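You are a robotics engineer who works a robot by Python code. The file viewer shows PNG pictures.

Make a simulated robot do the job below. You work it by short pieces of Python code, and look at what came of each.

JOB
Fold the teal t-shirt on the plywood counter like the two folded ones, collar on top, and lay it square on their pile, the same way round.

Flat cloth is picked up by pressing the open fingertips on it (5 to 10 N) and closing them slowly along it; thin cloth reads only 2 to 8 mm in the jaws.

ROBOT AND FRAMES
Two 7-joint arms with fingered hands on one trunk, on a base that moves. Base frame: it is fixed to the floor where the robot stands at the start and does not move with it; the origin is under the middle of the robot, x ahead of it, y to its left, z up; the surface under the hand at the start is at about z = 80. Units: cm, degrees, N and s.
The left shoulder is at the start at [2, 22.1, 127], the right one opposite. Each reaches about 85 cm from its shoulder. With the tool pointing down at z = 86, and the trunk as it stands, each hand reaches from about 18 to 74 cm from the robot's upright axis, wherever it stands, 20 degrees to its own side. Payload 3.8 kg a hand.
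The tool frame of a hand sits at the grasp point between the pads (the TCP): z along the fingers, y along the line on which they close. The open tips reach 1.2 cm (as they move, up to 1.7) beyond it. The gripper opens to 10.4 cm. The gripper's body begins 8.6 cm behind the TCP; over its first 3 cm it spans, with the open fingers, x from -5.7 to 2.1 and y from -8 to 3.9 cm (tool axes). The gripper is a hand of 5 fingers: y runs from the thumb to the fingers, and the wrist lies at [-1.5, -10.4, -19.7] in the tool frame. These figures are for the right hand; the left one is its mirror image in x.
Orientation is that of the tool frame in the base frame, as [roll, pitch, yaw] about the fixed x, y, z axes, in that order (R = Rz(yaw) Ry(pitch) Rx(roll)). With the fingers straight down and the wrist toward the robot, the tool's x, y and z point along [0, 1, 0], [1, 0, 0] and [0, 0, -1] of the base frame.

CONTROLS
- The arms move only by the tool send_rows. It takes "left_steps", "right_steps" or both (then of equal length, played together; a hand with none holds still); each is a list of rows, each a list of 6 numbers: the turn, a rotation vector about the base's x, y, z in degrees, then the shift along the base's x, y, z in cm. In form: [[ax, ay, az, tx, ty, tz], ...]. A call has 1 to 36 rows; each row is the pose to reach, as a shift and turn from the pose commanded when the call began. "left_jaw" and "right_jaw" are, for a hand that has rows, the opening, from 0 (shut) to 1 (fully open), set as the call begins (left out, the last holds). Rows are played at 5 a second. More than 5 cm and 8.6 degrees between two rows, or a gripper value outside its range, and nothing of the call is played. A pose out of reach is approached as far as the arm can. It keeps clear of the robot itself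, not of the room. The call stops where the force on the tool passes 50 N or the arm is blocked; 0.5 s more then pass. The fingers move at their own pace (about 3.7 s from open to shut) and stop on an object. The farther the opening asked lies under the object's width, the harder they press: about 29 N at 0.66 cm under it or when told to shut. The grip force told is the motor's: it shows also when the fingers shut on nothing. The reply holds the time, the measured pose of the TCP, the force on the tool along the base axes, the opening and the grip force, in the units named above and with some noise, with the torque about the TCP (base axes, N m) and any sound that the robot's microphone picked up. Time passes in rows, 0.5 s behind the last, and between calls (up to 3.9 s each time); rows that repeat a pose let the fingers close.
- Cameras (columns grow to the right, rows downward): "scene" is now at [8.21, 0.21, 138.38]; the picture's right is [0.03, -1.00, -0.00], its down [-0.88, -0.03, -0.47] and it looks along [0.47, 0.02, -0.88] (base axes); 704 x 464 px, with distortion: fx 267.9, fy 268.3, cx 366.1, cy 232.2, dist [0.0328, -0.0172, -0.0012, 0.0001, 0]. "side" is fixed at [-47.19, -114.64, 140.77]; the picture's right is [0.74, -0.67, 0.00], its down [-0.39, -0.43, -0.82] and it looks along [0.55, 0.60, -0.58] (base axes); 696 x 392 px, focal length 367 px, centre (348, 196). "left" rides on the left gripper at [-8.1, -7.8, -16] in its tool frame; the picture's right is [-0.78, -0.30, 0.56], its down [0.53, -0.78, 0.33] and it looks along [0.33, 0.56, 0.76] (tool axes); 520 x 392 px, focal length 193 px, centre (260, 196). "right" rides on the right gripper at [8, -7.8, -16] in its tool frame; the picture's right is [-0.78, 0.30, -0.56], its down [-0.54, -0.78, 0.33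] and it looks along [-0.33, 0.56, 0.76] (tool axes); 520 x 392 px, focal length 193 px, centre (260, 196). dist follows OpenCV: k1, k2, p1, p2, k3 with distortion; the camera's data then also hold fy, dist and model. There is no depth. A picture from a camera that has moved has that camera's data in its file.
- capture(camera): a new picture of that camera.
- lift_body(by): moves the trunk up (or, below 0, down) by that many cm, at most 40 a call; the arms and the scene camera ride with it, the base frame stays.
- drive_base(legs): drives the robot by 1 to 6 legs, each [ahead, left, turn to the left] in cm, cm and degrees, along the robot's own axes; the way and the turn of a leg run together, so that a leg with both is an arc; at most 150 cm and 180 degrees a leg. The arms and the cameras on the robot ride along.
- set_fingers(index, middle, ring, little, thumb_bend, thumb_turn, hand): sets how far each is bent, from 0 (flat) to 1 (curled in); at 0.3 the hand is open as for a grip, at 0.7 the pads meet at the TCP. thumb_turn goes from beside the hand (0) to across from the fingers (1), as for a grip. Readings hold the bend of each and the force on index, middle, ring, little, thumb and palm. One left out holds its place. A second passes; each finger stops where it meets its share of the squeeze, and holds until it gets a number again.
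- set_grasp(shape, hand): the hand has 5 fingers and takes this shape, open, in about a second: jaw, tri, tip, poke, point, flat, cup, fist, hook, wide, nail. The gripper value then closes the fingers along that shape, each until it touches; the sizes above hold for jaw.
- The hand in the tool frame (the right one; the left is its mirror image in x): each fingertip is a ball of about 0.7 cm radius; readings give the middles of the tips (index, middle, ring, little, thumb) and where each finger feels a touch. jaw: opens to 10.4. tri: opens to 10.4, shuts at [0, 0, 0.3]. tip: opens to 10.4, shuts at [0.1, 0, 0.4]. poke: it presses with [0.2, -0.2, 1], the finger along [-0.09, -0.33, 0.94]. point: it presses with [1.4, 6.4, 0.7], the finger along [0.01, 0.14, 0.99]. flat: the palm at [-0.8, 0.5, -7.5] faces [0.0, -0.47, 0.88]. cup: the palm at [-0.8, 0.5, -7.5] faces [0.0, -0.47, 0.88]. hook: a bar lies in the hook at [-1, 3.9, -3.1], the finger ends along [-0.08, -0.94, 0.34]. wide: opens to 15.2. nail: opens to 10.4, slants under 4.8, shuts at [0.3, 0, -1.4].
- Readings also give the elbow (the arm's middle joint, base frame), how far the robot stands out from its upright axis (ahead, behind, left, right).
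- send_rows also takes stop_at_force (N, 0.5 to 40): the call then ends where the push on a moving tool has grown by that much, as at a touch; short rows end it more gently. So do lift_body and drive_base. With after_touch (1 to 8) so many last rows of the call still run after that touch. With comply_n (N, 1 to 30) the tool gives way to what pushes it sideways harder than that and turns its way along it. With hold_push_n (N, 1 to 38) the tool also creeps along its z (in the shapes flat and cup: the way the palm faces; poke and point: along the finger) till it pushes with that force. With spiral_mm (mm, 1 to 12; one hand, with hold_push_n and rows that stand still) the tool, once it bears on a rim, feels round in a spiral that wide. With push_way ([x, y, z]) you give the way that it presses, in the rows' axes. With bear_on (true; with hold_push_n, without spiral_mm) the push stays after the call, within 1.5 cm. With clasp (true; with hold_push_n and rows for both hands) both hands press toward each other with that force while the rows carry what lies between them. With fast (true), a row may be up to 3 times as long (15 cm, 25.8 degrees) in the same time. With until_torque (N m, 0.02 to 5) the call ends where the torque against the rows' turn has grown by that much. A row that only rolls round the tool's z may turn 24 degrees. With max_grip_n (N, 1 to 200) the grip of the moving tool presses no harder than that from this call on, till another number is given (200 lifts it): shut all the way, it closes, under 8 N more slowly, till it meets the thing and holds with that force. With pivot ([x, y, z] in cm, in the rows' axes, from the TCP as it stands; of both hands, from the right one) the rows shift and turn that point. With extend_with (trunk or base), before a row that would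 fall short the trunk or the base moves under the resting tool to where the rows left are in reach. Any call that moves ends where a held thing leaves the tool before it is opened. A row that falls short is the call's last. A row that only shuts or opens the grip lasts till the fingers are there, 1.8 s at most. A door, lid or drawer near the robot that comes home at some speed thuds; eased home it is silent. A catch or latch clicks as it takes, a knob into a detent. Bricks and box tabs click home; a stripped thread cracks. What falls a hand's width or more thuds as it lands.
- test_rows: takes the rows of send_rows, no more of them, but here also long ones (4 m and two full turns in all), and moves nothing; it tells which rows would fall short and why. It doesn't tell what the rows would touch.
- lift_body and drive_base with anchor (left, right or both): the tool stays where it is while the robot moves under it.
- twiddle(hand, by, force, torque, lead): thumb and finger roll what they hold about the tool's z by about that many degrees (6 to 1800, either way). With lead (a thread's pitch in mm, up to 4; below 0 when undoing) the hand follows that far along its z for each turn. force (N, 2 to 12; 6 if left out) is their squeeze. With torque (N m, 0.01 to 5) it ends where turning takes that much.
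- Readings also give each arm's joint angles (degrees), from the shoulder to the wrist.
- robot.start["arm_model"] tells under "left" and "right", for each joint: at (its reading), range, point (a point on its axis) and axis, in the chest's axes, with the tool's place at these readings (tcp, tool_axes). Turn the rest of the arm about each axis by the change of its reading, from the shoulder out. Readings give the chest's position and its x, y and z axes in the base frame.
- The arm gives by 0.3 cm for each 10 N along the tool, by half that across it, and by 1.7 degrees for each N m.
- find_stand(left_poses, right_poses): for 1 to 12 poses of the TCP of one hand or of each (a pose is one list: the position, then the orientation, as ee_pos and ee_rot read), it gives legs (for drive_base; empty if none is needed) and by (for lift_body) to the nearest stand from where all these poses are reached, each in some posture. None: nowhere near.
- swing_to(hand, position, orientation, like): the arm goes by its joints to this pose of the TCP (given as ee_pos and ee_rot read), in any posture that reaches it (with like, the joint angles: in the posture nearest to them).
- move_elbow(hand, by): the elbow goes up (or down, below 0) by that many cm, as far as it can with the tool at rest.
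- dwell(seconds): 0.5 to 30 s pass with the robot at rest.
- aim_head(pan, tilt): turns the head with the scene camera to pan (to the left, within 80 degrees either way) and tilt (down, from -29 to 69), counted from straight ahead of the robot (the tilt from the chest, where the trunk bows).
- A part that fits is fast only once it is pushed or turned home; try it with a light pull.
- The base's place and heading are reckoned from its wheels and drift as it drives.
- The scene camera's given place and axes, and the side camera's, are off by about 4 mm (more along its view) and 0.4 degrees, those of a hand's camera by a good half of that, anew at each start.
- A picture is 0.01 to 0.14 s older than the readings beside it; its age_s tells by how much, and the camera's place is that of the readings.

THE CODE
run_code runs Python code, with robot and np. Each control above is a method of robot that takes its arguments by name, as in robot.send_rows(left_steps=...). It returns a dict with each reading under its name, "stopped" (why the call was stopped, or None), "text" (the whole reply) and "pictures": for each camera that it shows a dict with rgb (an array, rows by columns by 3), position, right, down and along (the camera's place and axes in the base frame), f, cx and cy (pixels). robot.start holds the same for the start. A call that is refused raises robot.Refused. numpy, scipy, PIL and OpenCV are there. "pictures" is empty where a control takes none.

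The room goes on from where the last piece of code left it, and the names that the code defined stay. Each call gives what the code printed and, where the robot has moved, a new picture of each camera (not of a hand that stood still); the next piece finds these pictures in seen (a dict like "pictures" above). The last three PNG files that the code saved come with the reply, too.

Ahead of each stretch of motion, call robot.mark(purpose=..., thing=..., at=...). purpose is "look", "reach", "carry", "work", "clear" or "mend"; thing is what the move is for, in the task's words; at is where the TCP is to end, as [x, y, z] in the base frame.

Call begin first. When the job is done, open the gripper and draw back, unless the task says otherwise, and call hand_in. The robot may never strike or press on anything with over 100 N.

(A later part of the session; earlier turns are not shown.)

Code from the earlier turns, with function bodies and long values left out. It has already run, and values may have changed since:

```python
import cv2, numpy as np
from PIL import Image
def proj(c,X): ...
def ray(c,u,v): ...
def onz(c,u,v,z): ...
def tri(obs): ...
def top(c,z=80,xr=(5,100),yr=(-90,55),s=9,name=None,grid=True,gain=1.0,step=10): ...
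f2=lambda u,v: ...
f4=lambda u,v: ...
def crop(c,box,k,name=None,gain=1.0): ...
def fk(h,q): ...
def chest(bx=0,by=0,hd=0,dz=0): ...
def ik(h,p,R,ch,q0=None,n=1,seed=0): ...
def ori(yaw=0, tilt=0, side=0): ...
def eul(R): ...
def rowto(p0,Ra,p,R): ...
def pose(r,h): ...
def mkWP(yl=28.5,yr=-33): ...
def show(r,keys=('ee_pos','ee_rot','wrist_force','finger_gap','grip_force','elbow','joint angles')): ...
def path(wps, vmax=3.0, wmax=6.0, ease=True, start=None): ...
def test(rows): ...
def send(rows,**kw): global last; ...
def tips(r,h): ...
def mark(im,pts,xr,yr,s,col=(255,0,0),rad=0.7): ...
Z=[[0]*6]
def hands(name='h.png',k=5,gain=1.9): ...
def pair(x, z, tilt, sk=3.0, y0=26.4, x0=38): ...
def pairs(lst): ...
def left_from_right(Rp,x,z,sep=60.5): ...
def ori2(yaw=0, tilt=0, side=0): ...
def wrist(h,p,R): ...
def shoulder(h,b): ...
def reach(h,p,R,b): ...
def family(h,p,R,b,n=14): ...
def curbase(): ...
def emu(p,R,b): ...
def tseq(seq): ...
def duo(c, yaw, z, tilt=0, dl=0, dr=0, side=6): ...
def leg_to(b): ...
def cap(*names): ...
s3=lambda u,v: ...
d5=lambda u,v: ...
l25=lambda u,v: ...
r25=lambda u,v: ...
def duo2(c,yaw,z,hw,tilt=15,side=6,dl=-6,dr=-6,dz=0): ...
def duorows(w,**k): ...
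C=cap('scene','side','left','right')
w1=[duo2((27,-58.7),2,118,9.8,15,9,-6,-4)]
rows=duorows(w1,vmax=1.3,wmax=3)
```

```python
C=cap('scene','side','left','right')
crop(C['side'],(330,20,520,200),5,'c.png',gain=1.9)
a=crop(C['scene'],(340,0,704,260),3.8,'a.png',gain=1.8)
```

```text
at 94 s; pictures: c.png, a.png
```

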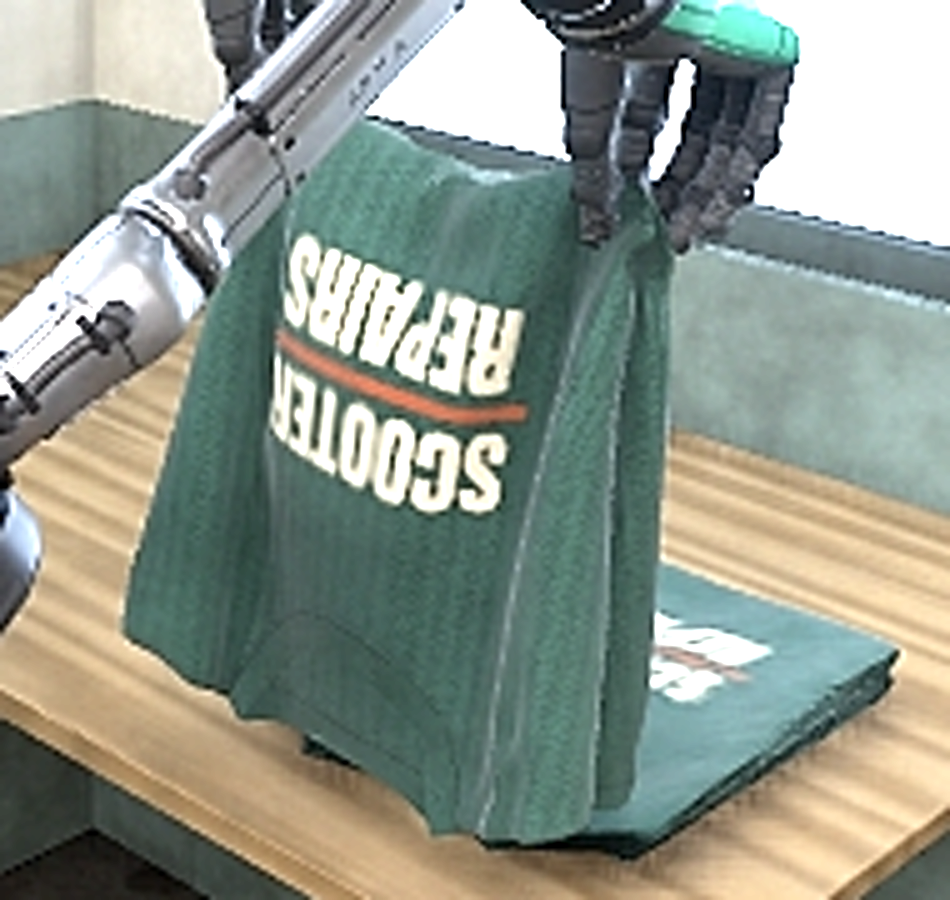

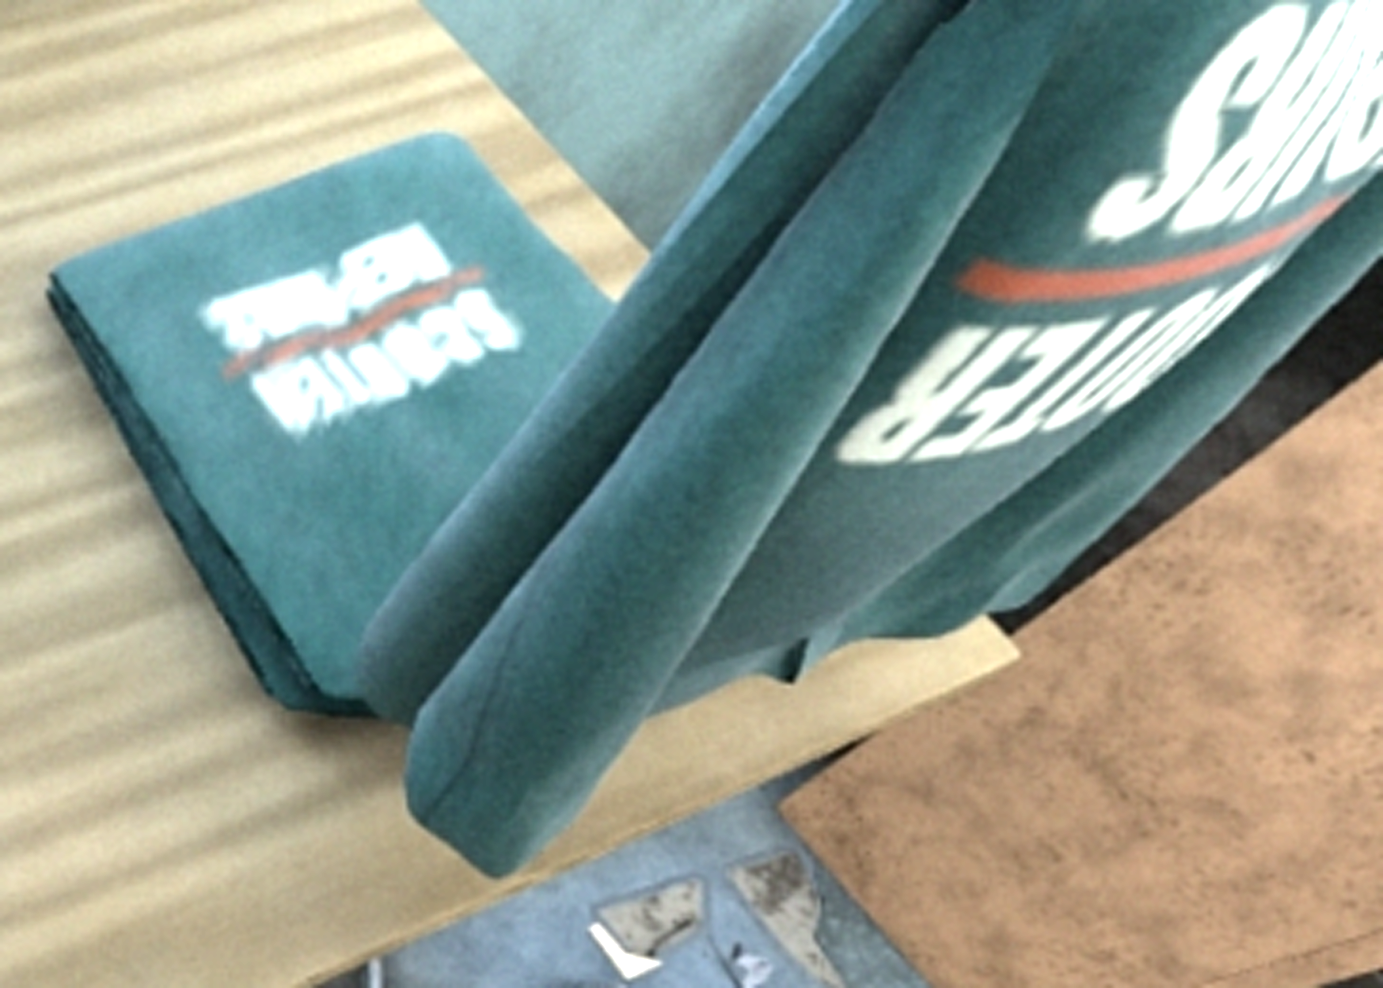

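```python
w=[duo2((28,-58.7),2,115,9.8,15,9,-6,-4),duo2((31,-58.6),2,113,9.8,15,9,-6,-4),duo2((36.5,-58.4),2,110,9.9,14,9,-6,-4),duo2((44,-58.0),2,104.8,10.1,12,8,-6,-4)]
rows=duorows(w,vmax=1.4,wmax=3)
if test(rows):
    robot.mark(purpose='carry',thing='teal t-shirt',at=[43.6,-48,104.8])
    send(rows)
    C=cap('scene','side')
    crop(C['side'],(350,40,540,210),5,'c.png',gain=1.9)
    crop(C['scene'],(340,0,704,260),3.8,'a.png',gain=1.8)
```

```text
18 rows: every row is in reach
t 97.8 stopped: None | base [1.68, -18.81, -26.4] out [64.0, 37.0, 34.0, 55.0] chest [2.91, -19.34, 114.89]
  left {'ee_pos': [43.67, -47.94, 104.76], 'ee_rot': [167.6, 7.8, 84.3], 'wrist_force': [0.0, 0.1, -0.4], 'finger_gap': 0.0, 'grip_force': 28.7, 'elbow': [39.59, -11.99, 128.21], 'joint angles': [128.0, 6.7, -104.3, 100.7, 69.1, -88.4, 117.8]}
  right {'ee_pos': [44.39, -68.07, 104.77], 'ee_rot': [167.6, -7.7, 89.6], 'wrist_force': [-0.2, 0.1, -0.3], 'finger_gap': 0.0, 'grip_force': 29.2, 'elbow': [-2.89, -69.9, 119.2], 'joint angles': [122.6, 67.2, -108.4, 96.4, 104.3, -43.5, 3.9]}
   ["left joints allow a turn about the tool's z of: [240.0, -90.0]", "right joints allow a turn about the tool's z of: [170.0, -100.0]"]
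at 98 s; pictures: scene, right, left, side, c.png, a.png
```

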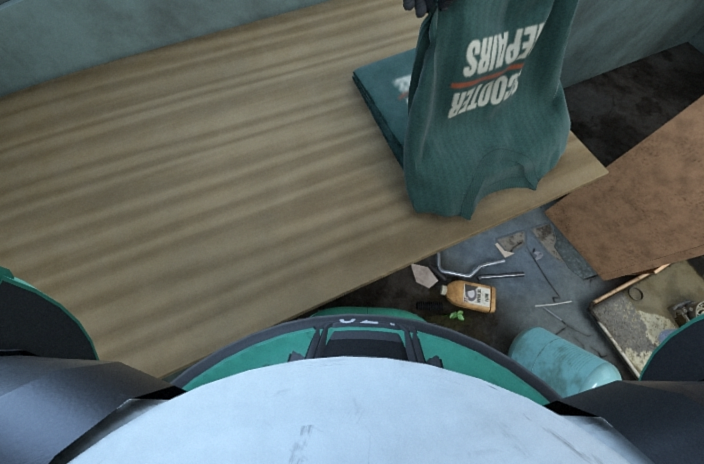

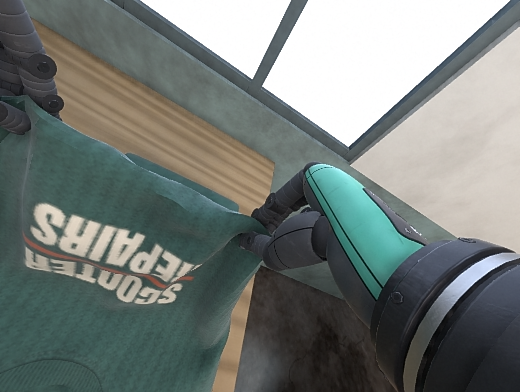

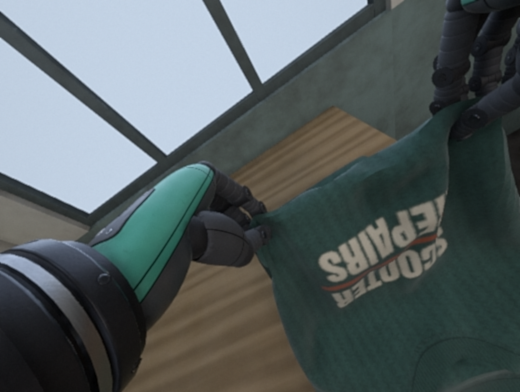

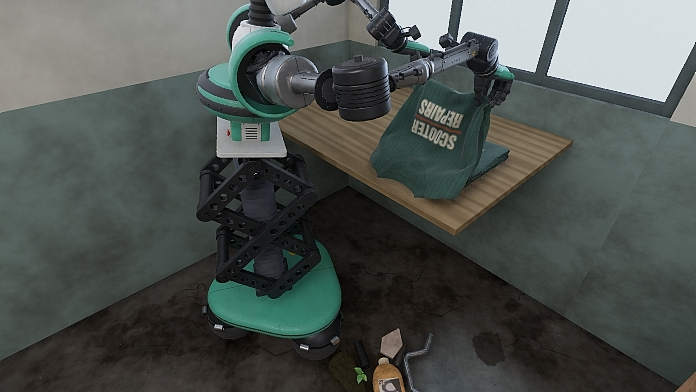

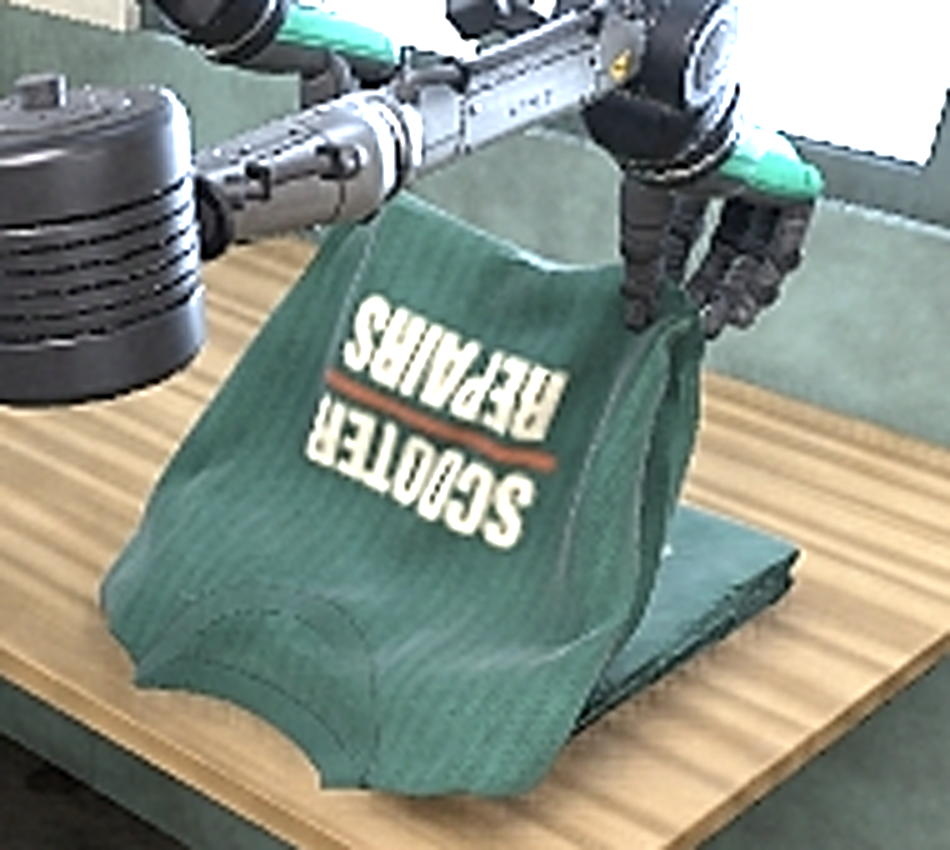

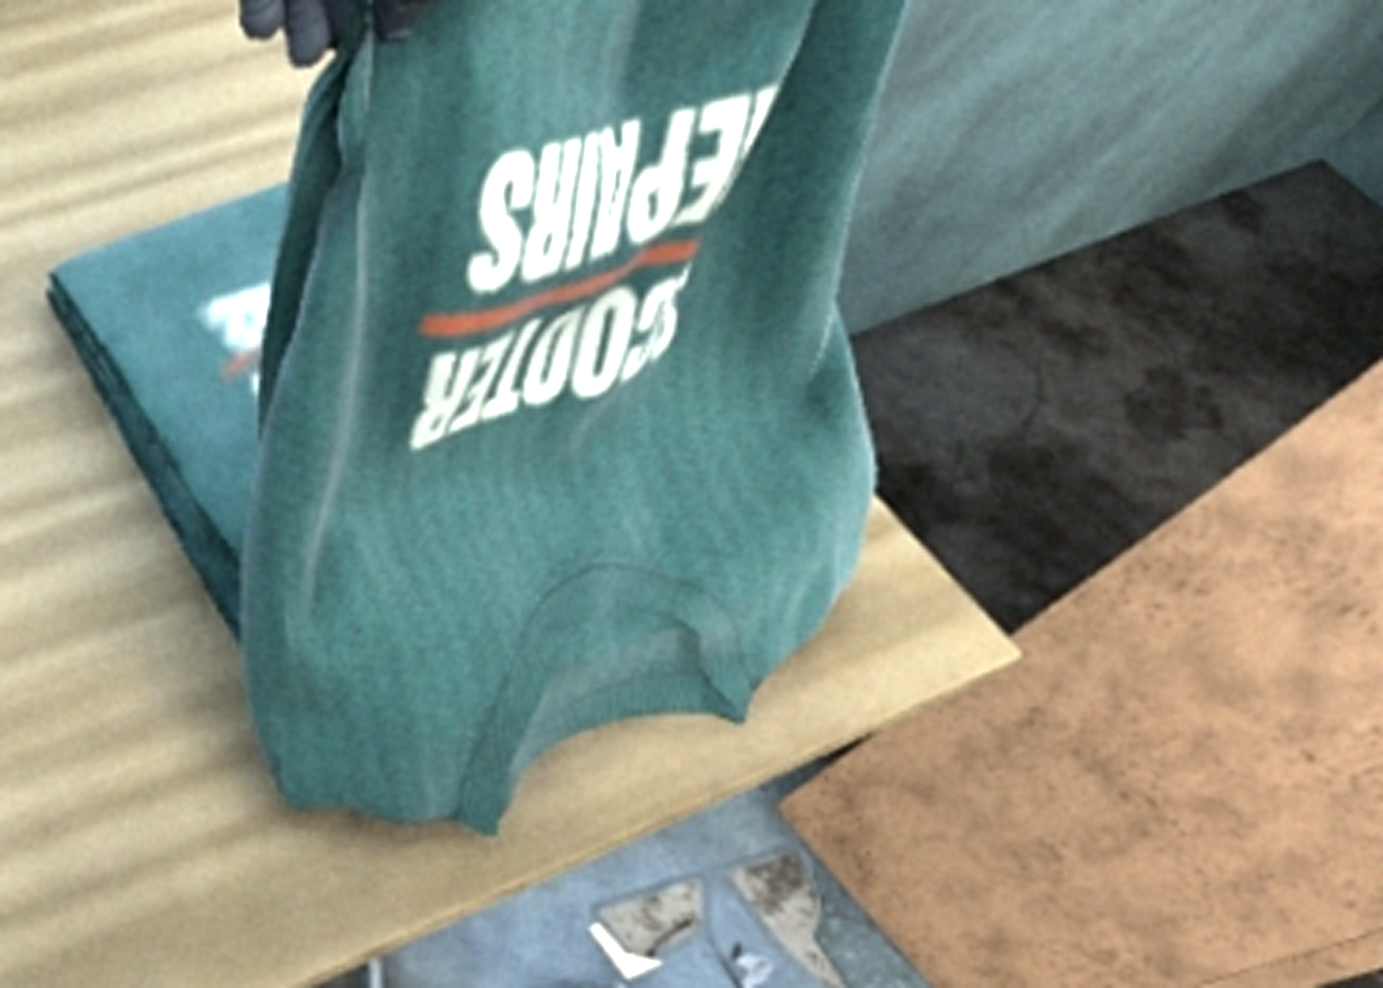

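```python
w=[duo2((52.5,-57.6),2,97.8,10.5,10,7,-5,-4),duo2((58.3,-57.4),2,91,10.8,9,6,-4,-4),duo2((61.3,-57.3),2,87.2,10.9,8,6,-3,-4)]
rows=duorows(w,vmax=1.4,wmax=3)
if test(rows):
    robot.mark(purpose='carry',thing='teal t-shirt',at=[61,-46.4,87.2])
    send(rows)
    C=cap('scene','side')
    crop(C['side'],(360,90,550,220),6,'c.png',gain=1.9)
    xr=(20,72);yr=(-82,-33)
    a=top(C['scene'],84.5,xr,yr,14,gain=1.5,step=5);b=top(C['side'],84.5,xr,yr,14,gain=1.6,step=5)
    Image.fromarray(np.hstack([a,b])).save('b.png')
```

```text
20 rows: every row is in reach
t 104.5 stopped: None | base [1.68, -18.81, -26.4] out [80.0, 37.0, 34.0, 38.0] chest [2.92, -19.32, 114.89]
  left {'ee_pos': [60.91, -46.35, 87.22], 'ee_rot': [172.1, 6.1, 88.4], 'wrist_force': [-0.5, -0.6, -0.2], 'finger_gap': 0.0, 'grip_force': 29.5, 'elbow': [43.3, -11.99, 116.59], 'joint angles': [105.3, 9.5, -116.1, 74.6, 55.0, -67.3, 107.3]}
  right {'ee_pos': [61.62, -68.19, 87.23], 'ee_rot': [172.3, -5.9, 88.6], 'wrist_force': [-1.0, 0.6, 1.3], 'finger_gap': 0.0, 'grip_force': 29.0, 'elbow': [17.72, -61.21, 111.19], 'joint angles': [93.0, 23.5, -100.1, 37.0, 117.5, -36.8, -21.0]}
   ["left joints allow a turn about the tool's z of: [60.0, -50.0]", "right joints allow a turn about the tool's z of: [70.0, -10.0]"]
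at 105 s; pictures: scene, right, left, side, c.png, b.png
```

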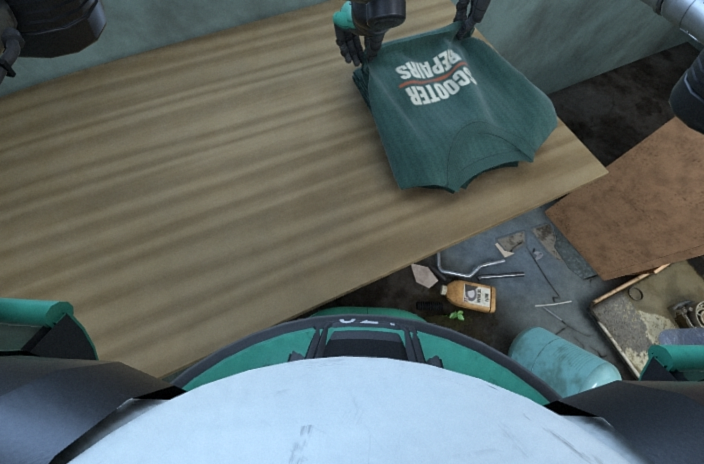

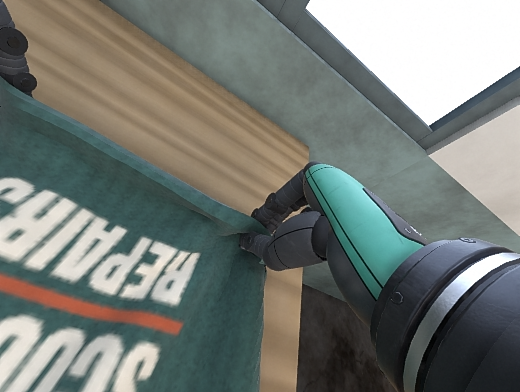

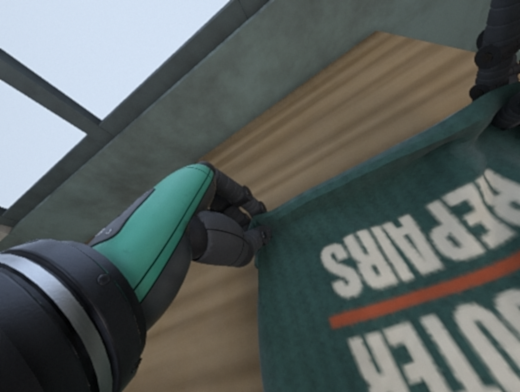

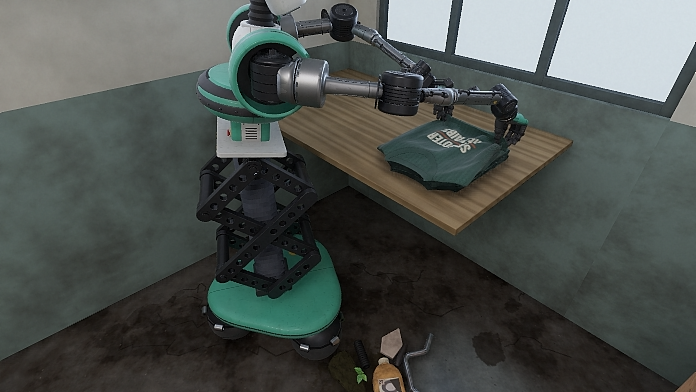

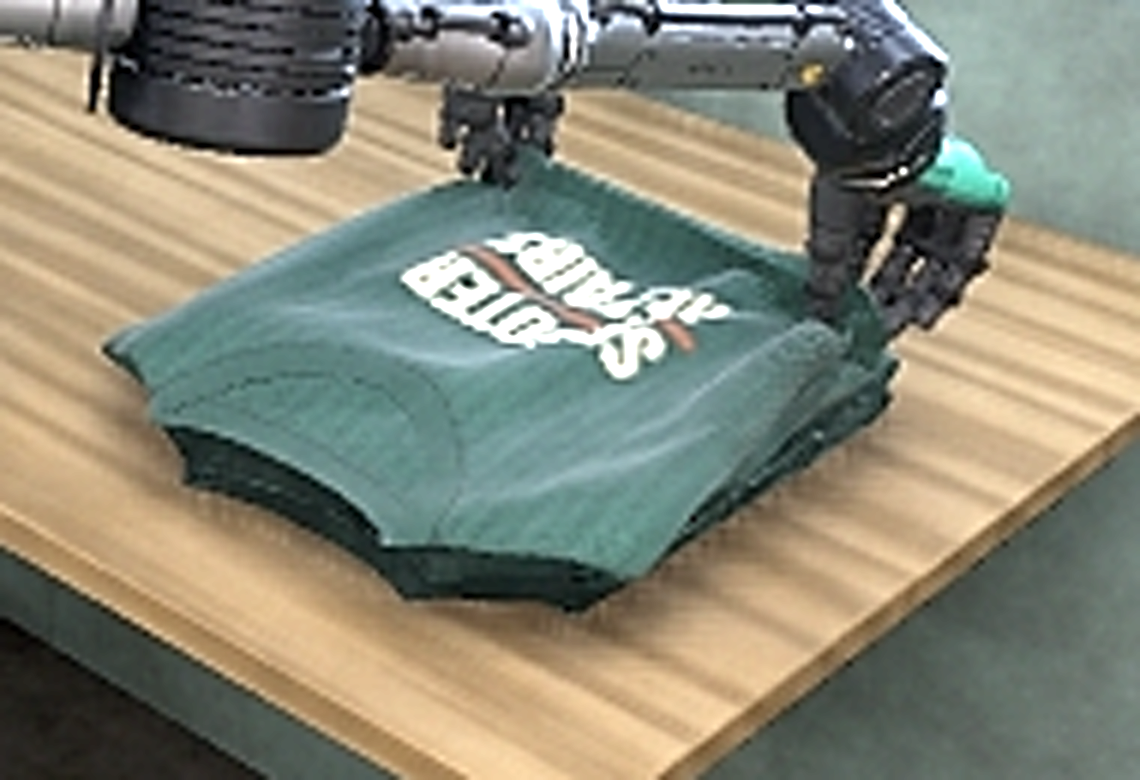

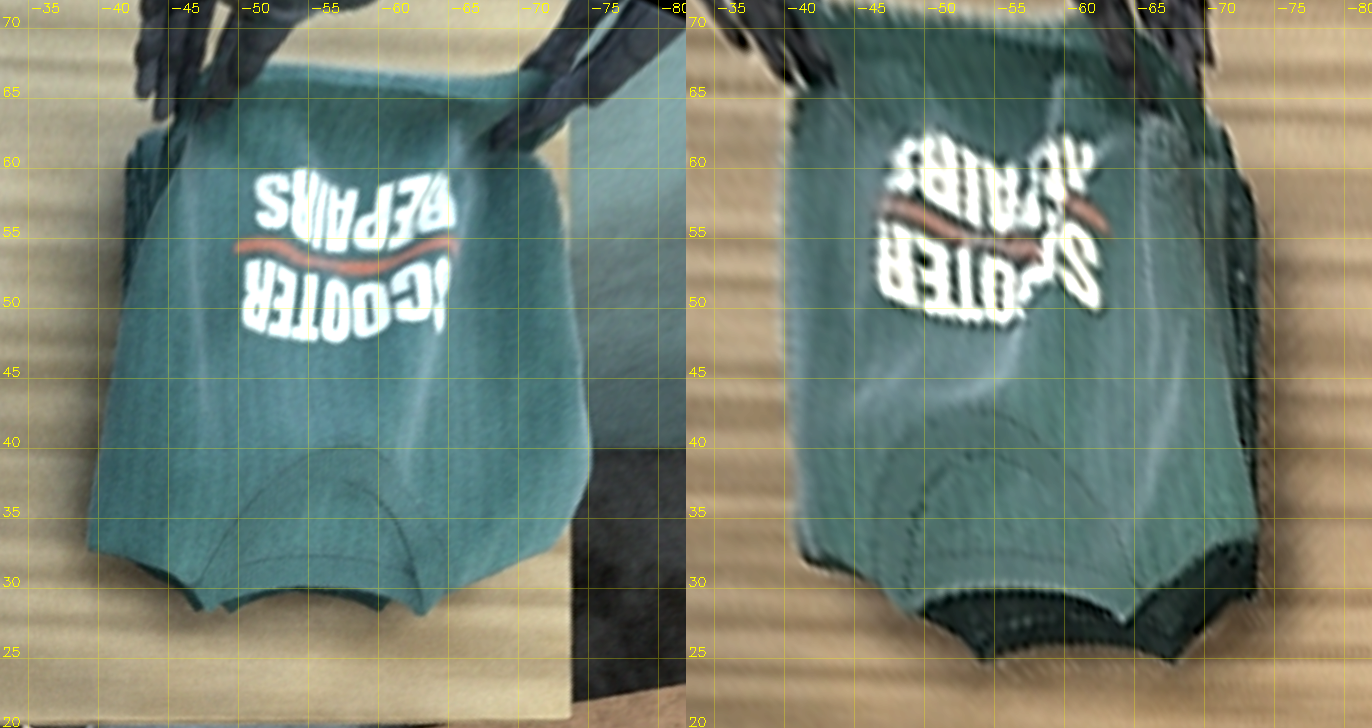

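```python
w=[duo2((63.5,-57.3),2,87.9,10.9,16,6,-3,-4),duo2((66.3,-57.2),2,88.6,10.9,25,6,-3,-4),duo2((65.5,-57.2),2,93,11.2,25,7,-3,-4),duo2((56,-57.4),2,99,12,18,9,-5,-4)]
rows=duorows(w,vmax=1.7,wmax=4)
rows={k:Z*6+v for k,v in rows.items()}
if test(rows):
    robot.mark(purpose='clear',thing='teal t-shirt',at=[55.6,-45.4,99])
    send(rows,left_jaw=0.33,right_jaw=0.33)
    C=cap('scene','side','left','right')
    crop(C['side'],(360,90,550,220),6,'c.png',gain=1.9)
    xr=(20,72);yr=(-82,-33)
    a=top(C['scene'],85,xr,yr,14,gain=1.5,step=5);b=top(C['side'],85,xr,yr,14,gain=1.6,step=5)
    Image.fromarray(np.hstack([a,b])).save('b.png')
    crop(C['scene'],(330,0,600,220),4.5,'a.png',gain=1.8)
```

```text
22 rows: every row is in reach
t 114.1 stopped: None | base [1.69, -18.81, -26.3] out [77.0, 37.0, 35.0, 48.0] chest [2.93, -19.34, 114.82]
  left {'ee_pos': [55.5, -45.42, 99.01], 'ee_rot': [161.7, 8.2, 84.3], 'wrist_force': [0.2, 0.1, 0.0], 'finger_gap': 3.64, 'grip_force': 0.1, 'elbow': [43.9, -8.2, 121.0], 'joint angles': [113.6, 17.1, -106.6, 97.0, 47.2, -83.4, 111.5]}
  right {'ee_pos': [56.46, -69.37, 99.0], 'ee_rot': [161.4, -8.5, 91.0], 'wrist_force': [-0.1, 0.3, 0.4], 'finger_gap': 3.4, 'grip_force': 0.1, 'elbow': [7.91, -67.98, 116.51], 'joint angles': [105.8, 47.0, -102.8, 69.5, 115.7, -30.8, -11.9]}
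   ["left joints allow a turn about the tool's z of: [70.0, -110.0]", "right joints allow a turn about the tool's z of: [0.0, -40.0]"]
at 114 s; pictures: scene, right, left, side, c.png, b.png, a.png
```

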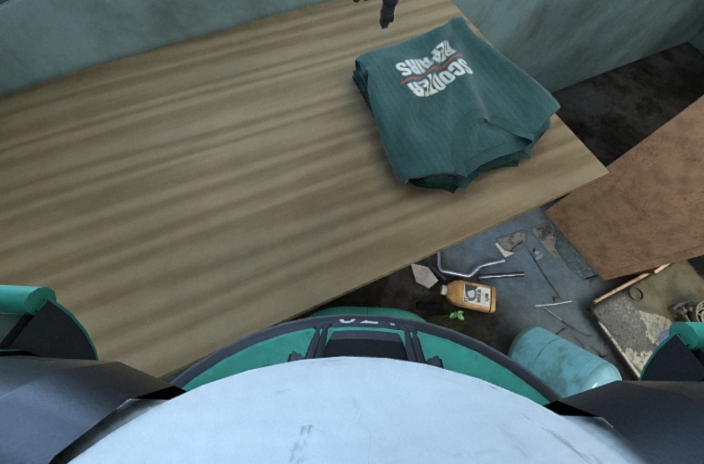

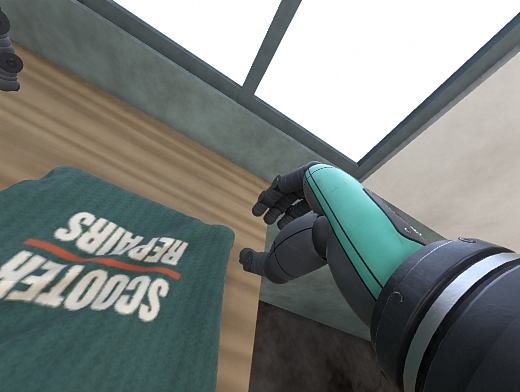

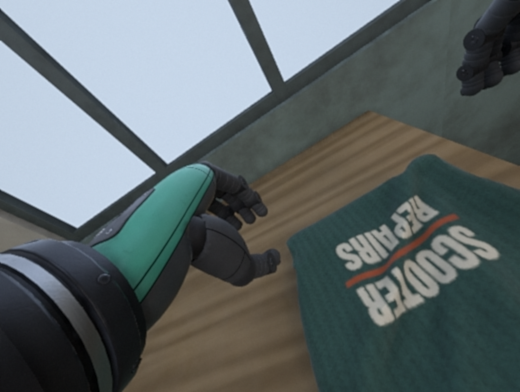

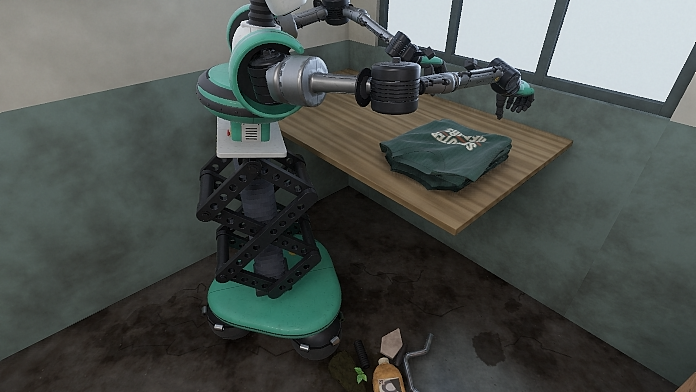

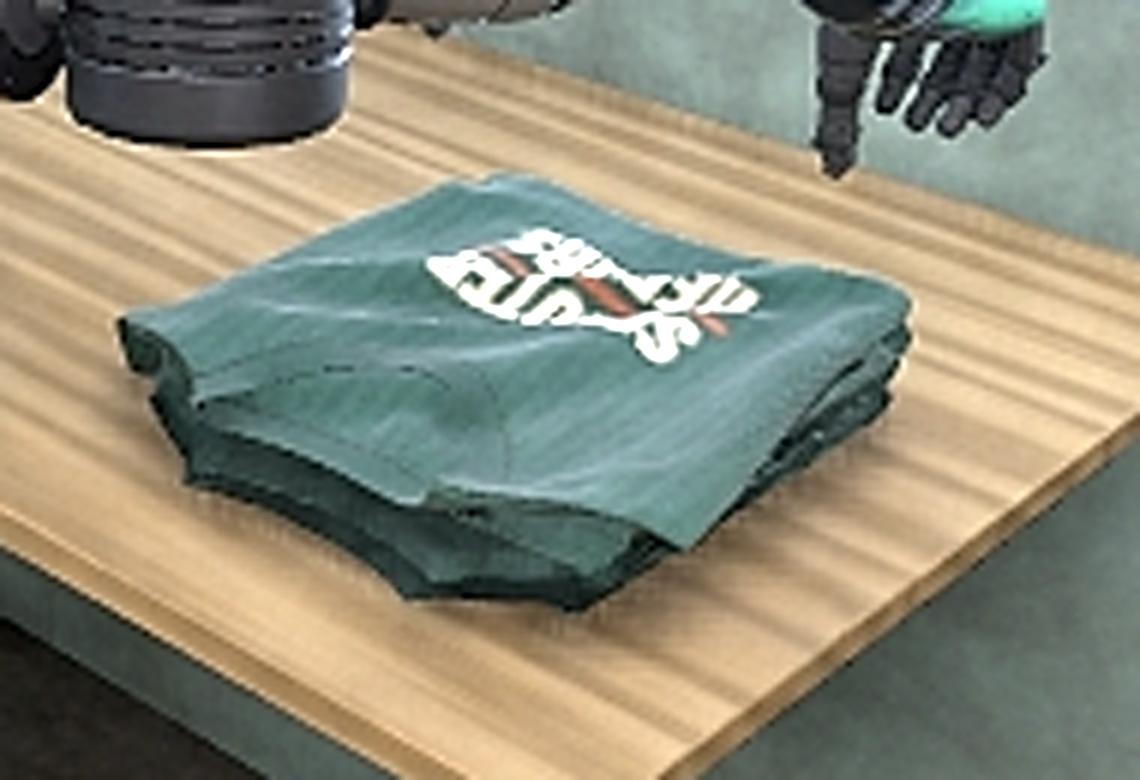

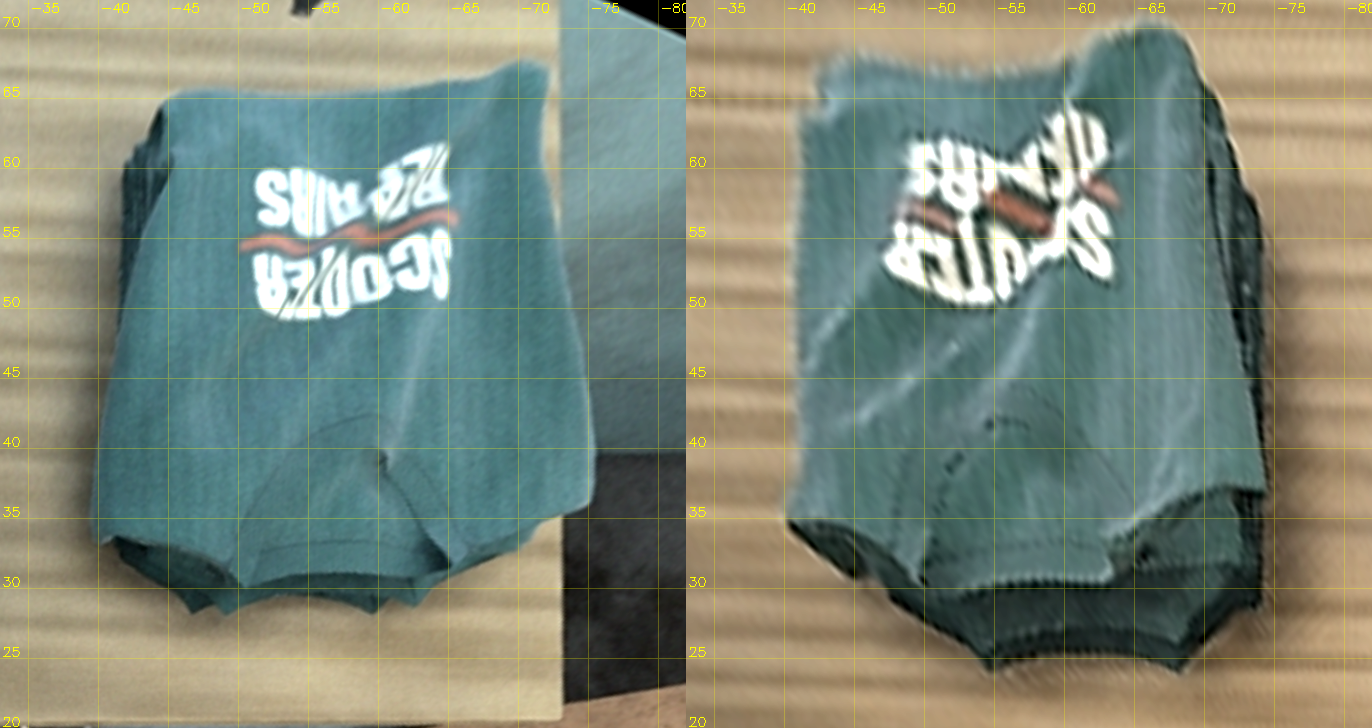

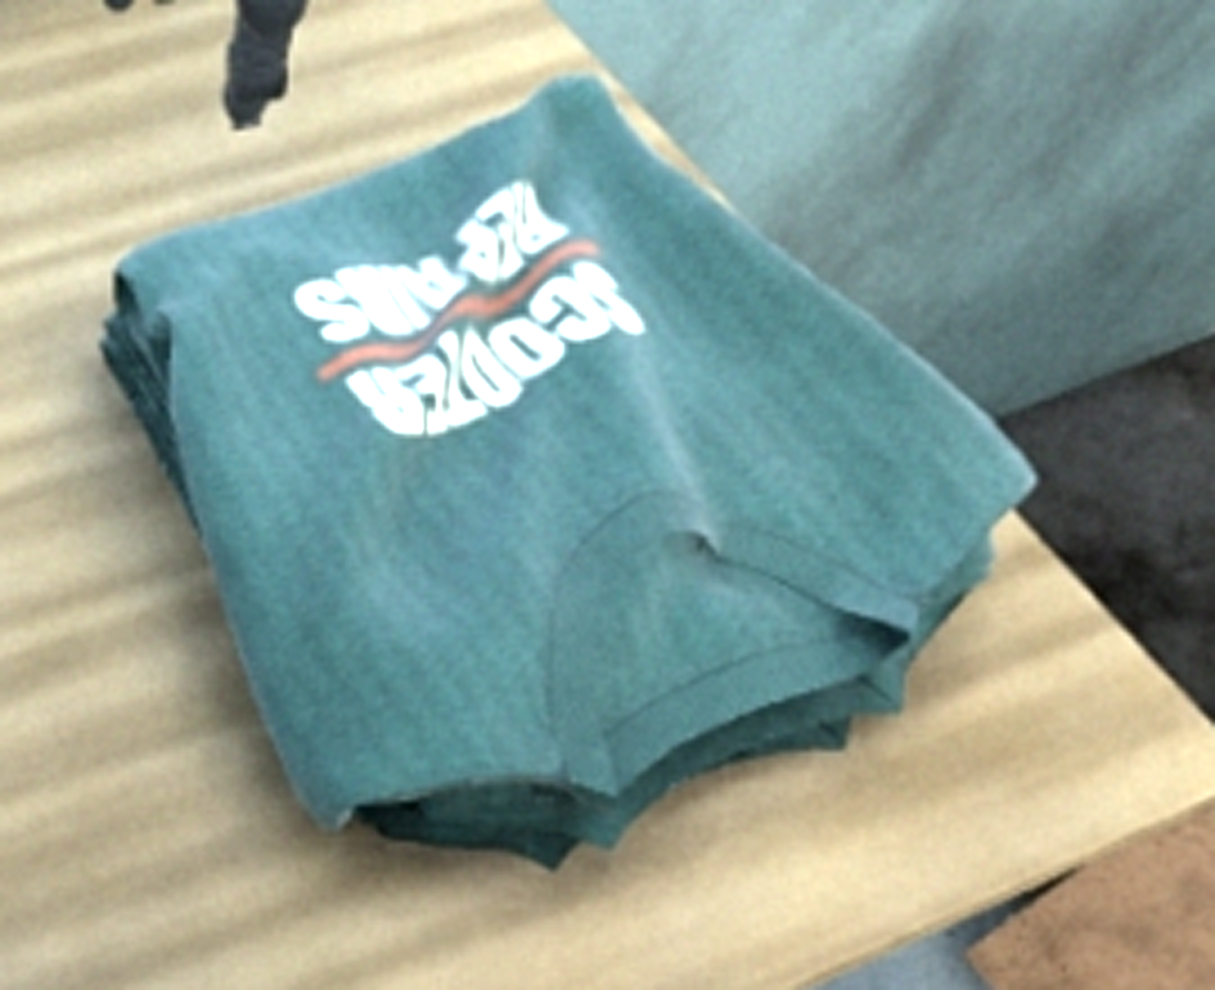

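```python
def avg(name,n=6):
    cs=[robot.capture(camera=name)['pictures'][name] for _ in range(n)]
    c=dict(cs[-1]);c['rgb']=np.mean([x['rgb'] for x in cs],0).astype(np.uint8);return c
C['scene']=avg('scene',4);C['side']=avg('side',4)
def gam(im,g=0.6): return (255*(im/255.)**g).astype(np.uint8)
Image.fromarray(gam(crop(C['scene'],(390,90,570,205),8,gain=1.5))).save('a.png')
Image.fromarray(gam(crop(C['side'],(372,130,492,198),12,gain=1.5))).save('c.png')
s45=lambda u,v:(C['scene'],330+u/4.5-.39,v/4.5-.39)
d6=lambda u,v:(C['side'],360+u/6-.42,90+v/6-.42)
for nm,a,b in [('tipL',(613,797),(197,408)),('tipR',(912,640),(420,503)),('shR',(1035,485),(685,550)),('shL',(335,828),(122,345)),('farR',(585,78),(912,298)),('redL',(318,377),(480,248)),('redR',(597,250),(722,332)),('neck',(685,492),(400,350)),('pile tipR',(900,712),(440,582)),('pile tipL',(610,847),(200,452))]:
    print(nm,tri([s45(*a),d6(*b)]))
```

```text
tipL (array([ 29.89, -50.25,  85.23]), [0.01, 0.01])
tipR (array([ 30.68, -64.09,  85.73]), [0.33, 0.33])
shR (array([ 35.93, -74.71,  85.35]), [0.29, 0.29])
shL (array([ 34.12, -40.78,  83.58]), [0.19, 0.19])
farR (array([ 65.4 , -70.06,  86.6 ]), [0.3, 0.3])
redL (array([ 54.01, -49.75,  86.  ]), [0.47, 0.47])
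redR (array([ 55.27, -64.74,  86.08]), [0.25, 0.25])
neck (array([ 38.16, -56.95,  88.86]), [0.74, 0.74])
pile tipR (array([ 30.07, -65.82,  81.9 ]), [0.22, 0.22])
pile tipL (array([ 29.32, -50.77,  82.82]), [0.37, 0.37])
at 114 s; pictures: a.png, c.png
```

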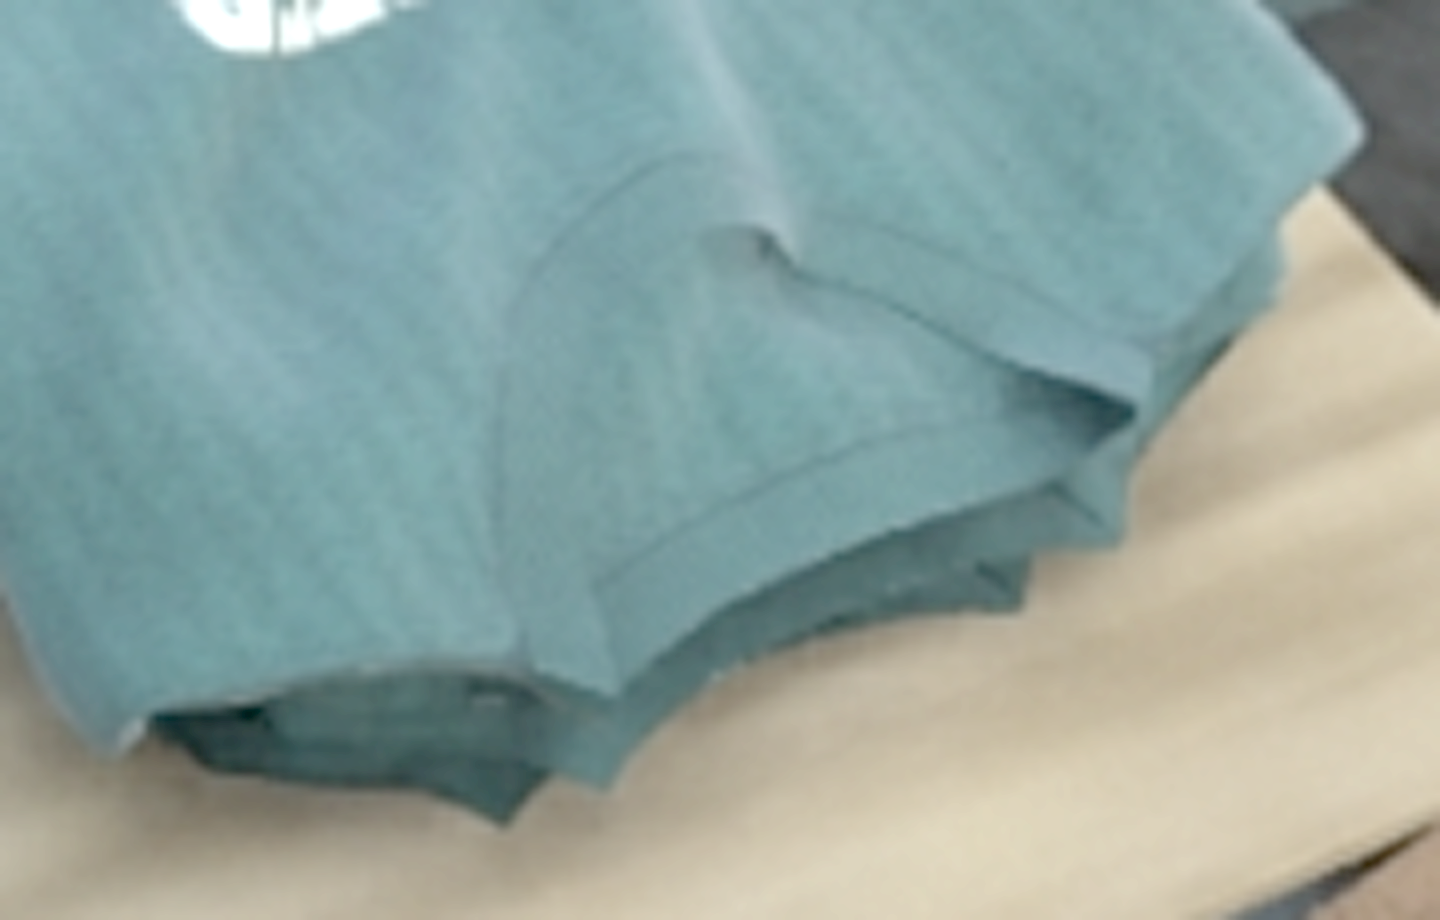

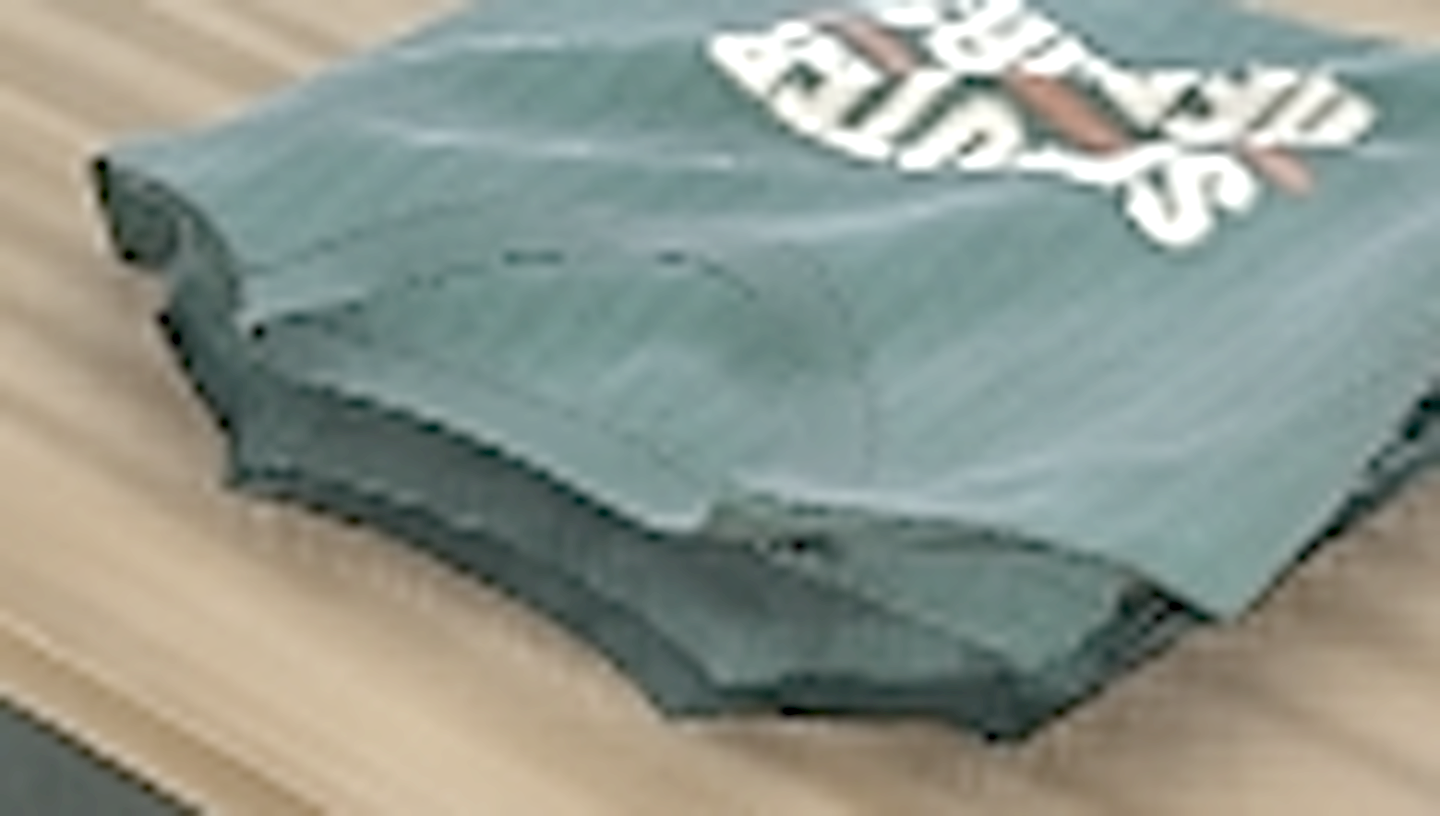

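```python
s8=lambda u,v:(C['scene'],390+u/8-.44,90+v/8-.44)
d12=lambda u,v:(C['side'],372+u/12-.46,130+v/12-.46)
print('hem R',tri([s8(1283,300),d12(1035,668)]))
print('hem L',tri([s8(262,725),d12(182,255)]))
print('rib/shoulder R',tri([s8(1165,340),d12(790,492)]))
print('rib/shoulder L',tri([s8(520,660),d12(235,275)]))
c0=curbase()
def two(pl,pr,yl,yr,t,sl=0,sr=0): return (np.array(pl,float),ori(yl,t,sl)),(np.array(pr,float),ori(yr,t,sr))
for yl,yr,t in [(-40,0,50),(-50,-10,50),(-35,0,42)]:
    print(yl,yr,t,end=' ')
    tseq([(c0,*two((42,-44,98),(42,-69,98),-20,-3,28)),(c0,*two((28.5,-45,88),(28,-66.5,88),yl,yr,t)),(c0,*two((33,-48.5,86),(34,-66.3,86),yl,yr,t)),
          (c0,*two((42,-48.5,104),(42,-66.3,104),-30,0,40)),(c0,*two((59,-48.5,116),(59,-66.3,116),-20,0,30))])
```

```text
hem R (array([ 33.45, -71.66,  83.8 ]), [0.12, 0.12])
hem L (array([ 33.56, -44.17,  83.61]), [0.37, 0.37])
rib/shoulder R (array([ 32.14, -65.36,  86.46]), [0.07, 0.07])
rib/shoulder L (array([ 31.17, -48.54,  85.89]), [0.05, 0.05])
-40 0 50 5 rows: every row is in reach
-50 -10 50 5 rows: every row is in reach
-35 0 42 5 rows: every row is in reach
at 114 s; pictures: scene, side
```

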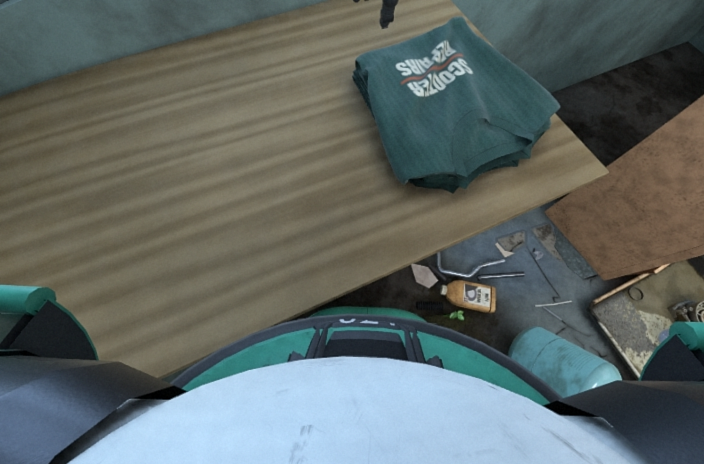

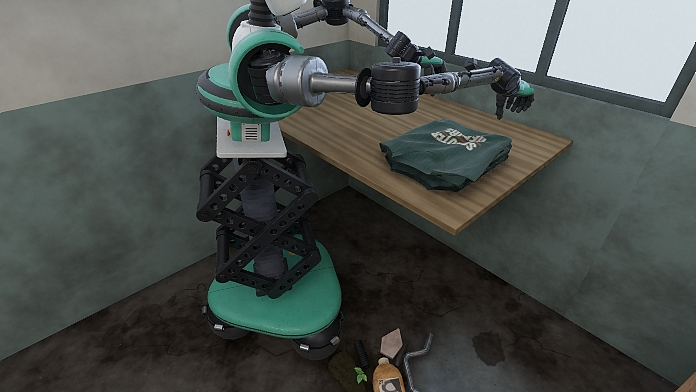

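```python
w=[two((40,-44,97),(40,-68.5,97),-18,-2,32,-4,4),two((29,-44,93),(29,-67.3,93),-34,0,48),two((27.3,-43.8,87.3),(26.5,-66.8,87.6),-38,0,54)]
rows=duorows(w,vmax=2.6,wmax=5)
if test(rows):
    robot.mark(purpose='mend',thing='teal t-shirt',at=[27.3,-43.8,87.3])
    send(rows)
    C=cap('scene','side','left','right')
    Image.fromarray(gam(crop(C['left'],(170,90,520,330),4,gain=1.4))).save('a.png')
    Image.fromarray(gam(crop(C['right'],(0,90,350,330),4,gain=1.3))).save('b.png')
    Image.fromarray(gam(crop(C['side'],(340,110,520,210),8,gain=1.5))).save('c.png')
```

```text
16 rows: left hand would fall short: row 12, 13, 14, 15, 16 (row 12: the arm would meet the robot's body; short by 1.5 cm and 3.0 degrees; another posture of the arm reaches the last pose; with extend_with the robot looks for a place from which the rows are in reach)
at 114 s; pictures: scene, side
```

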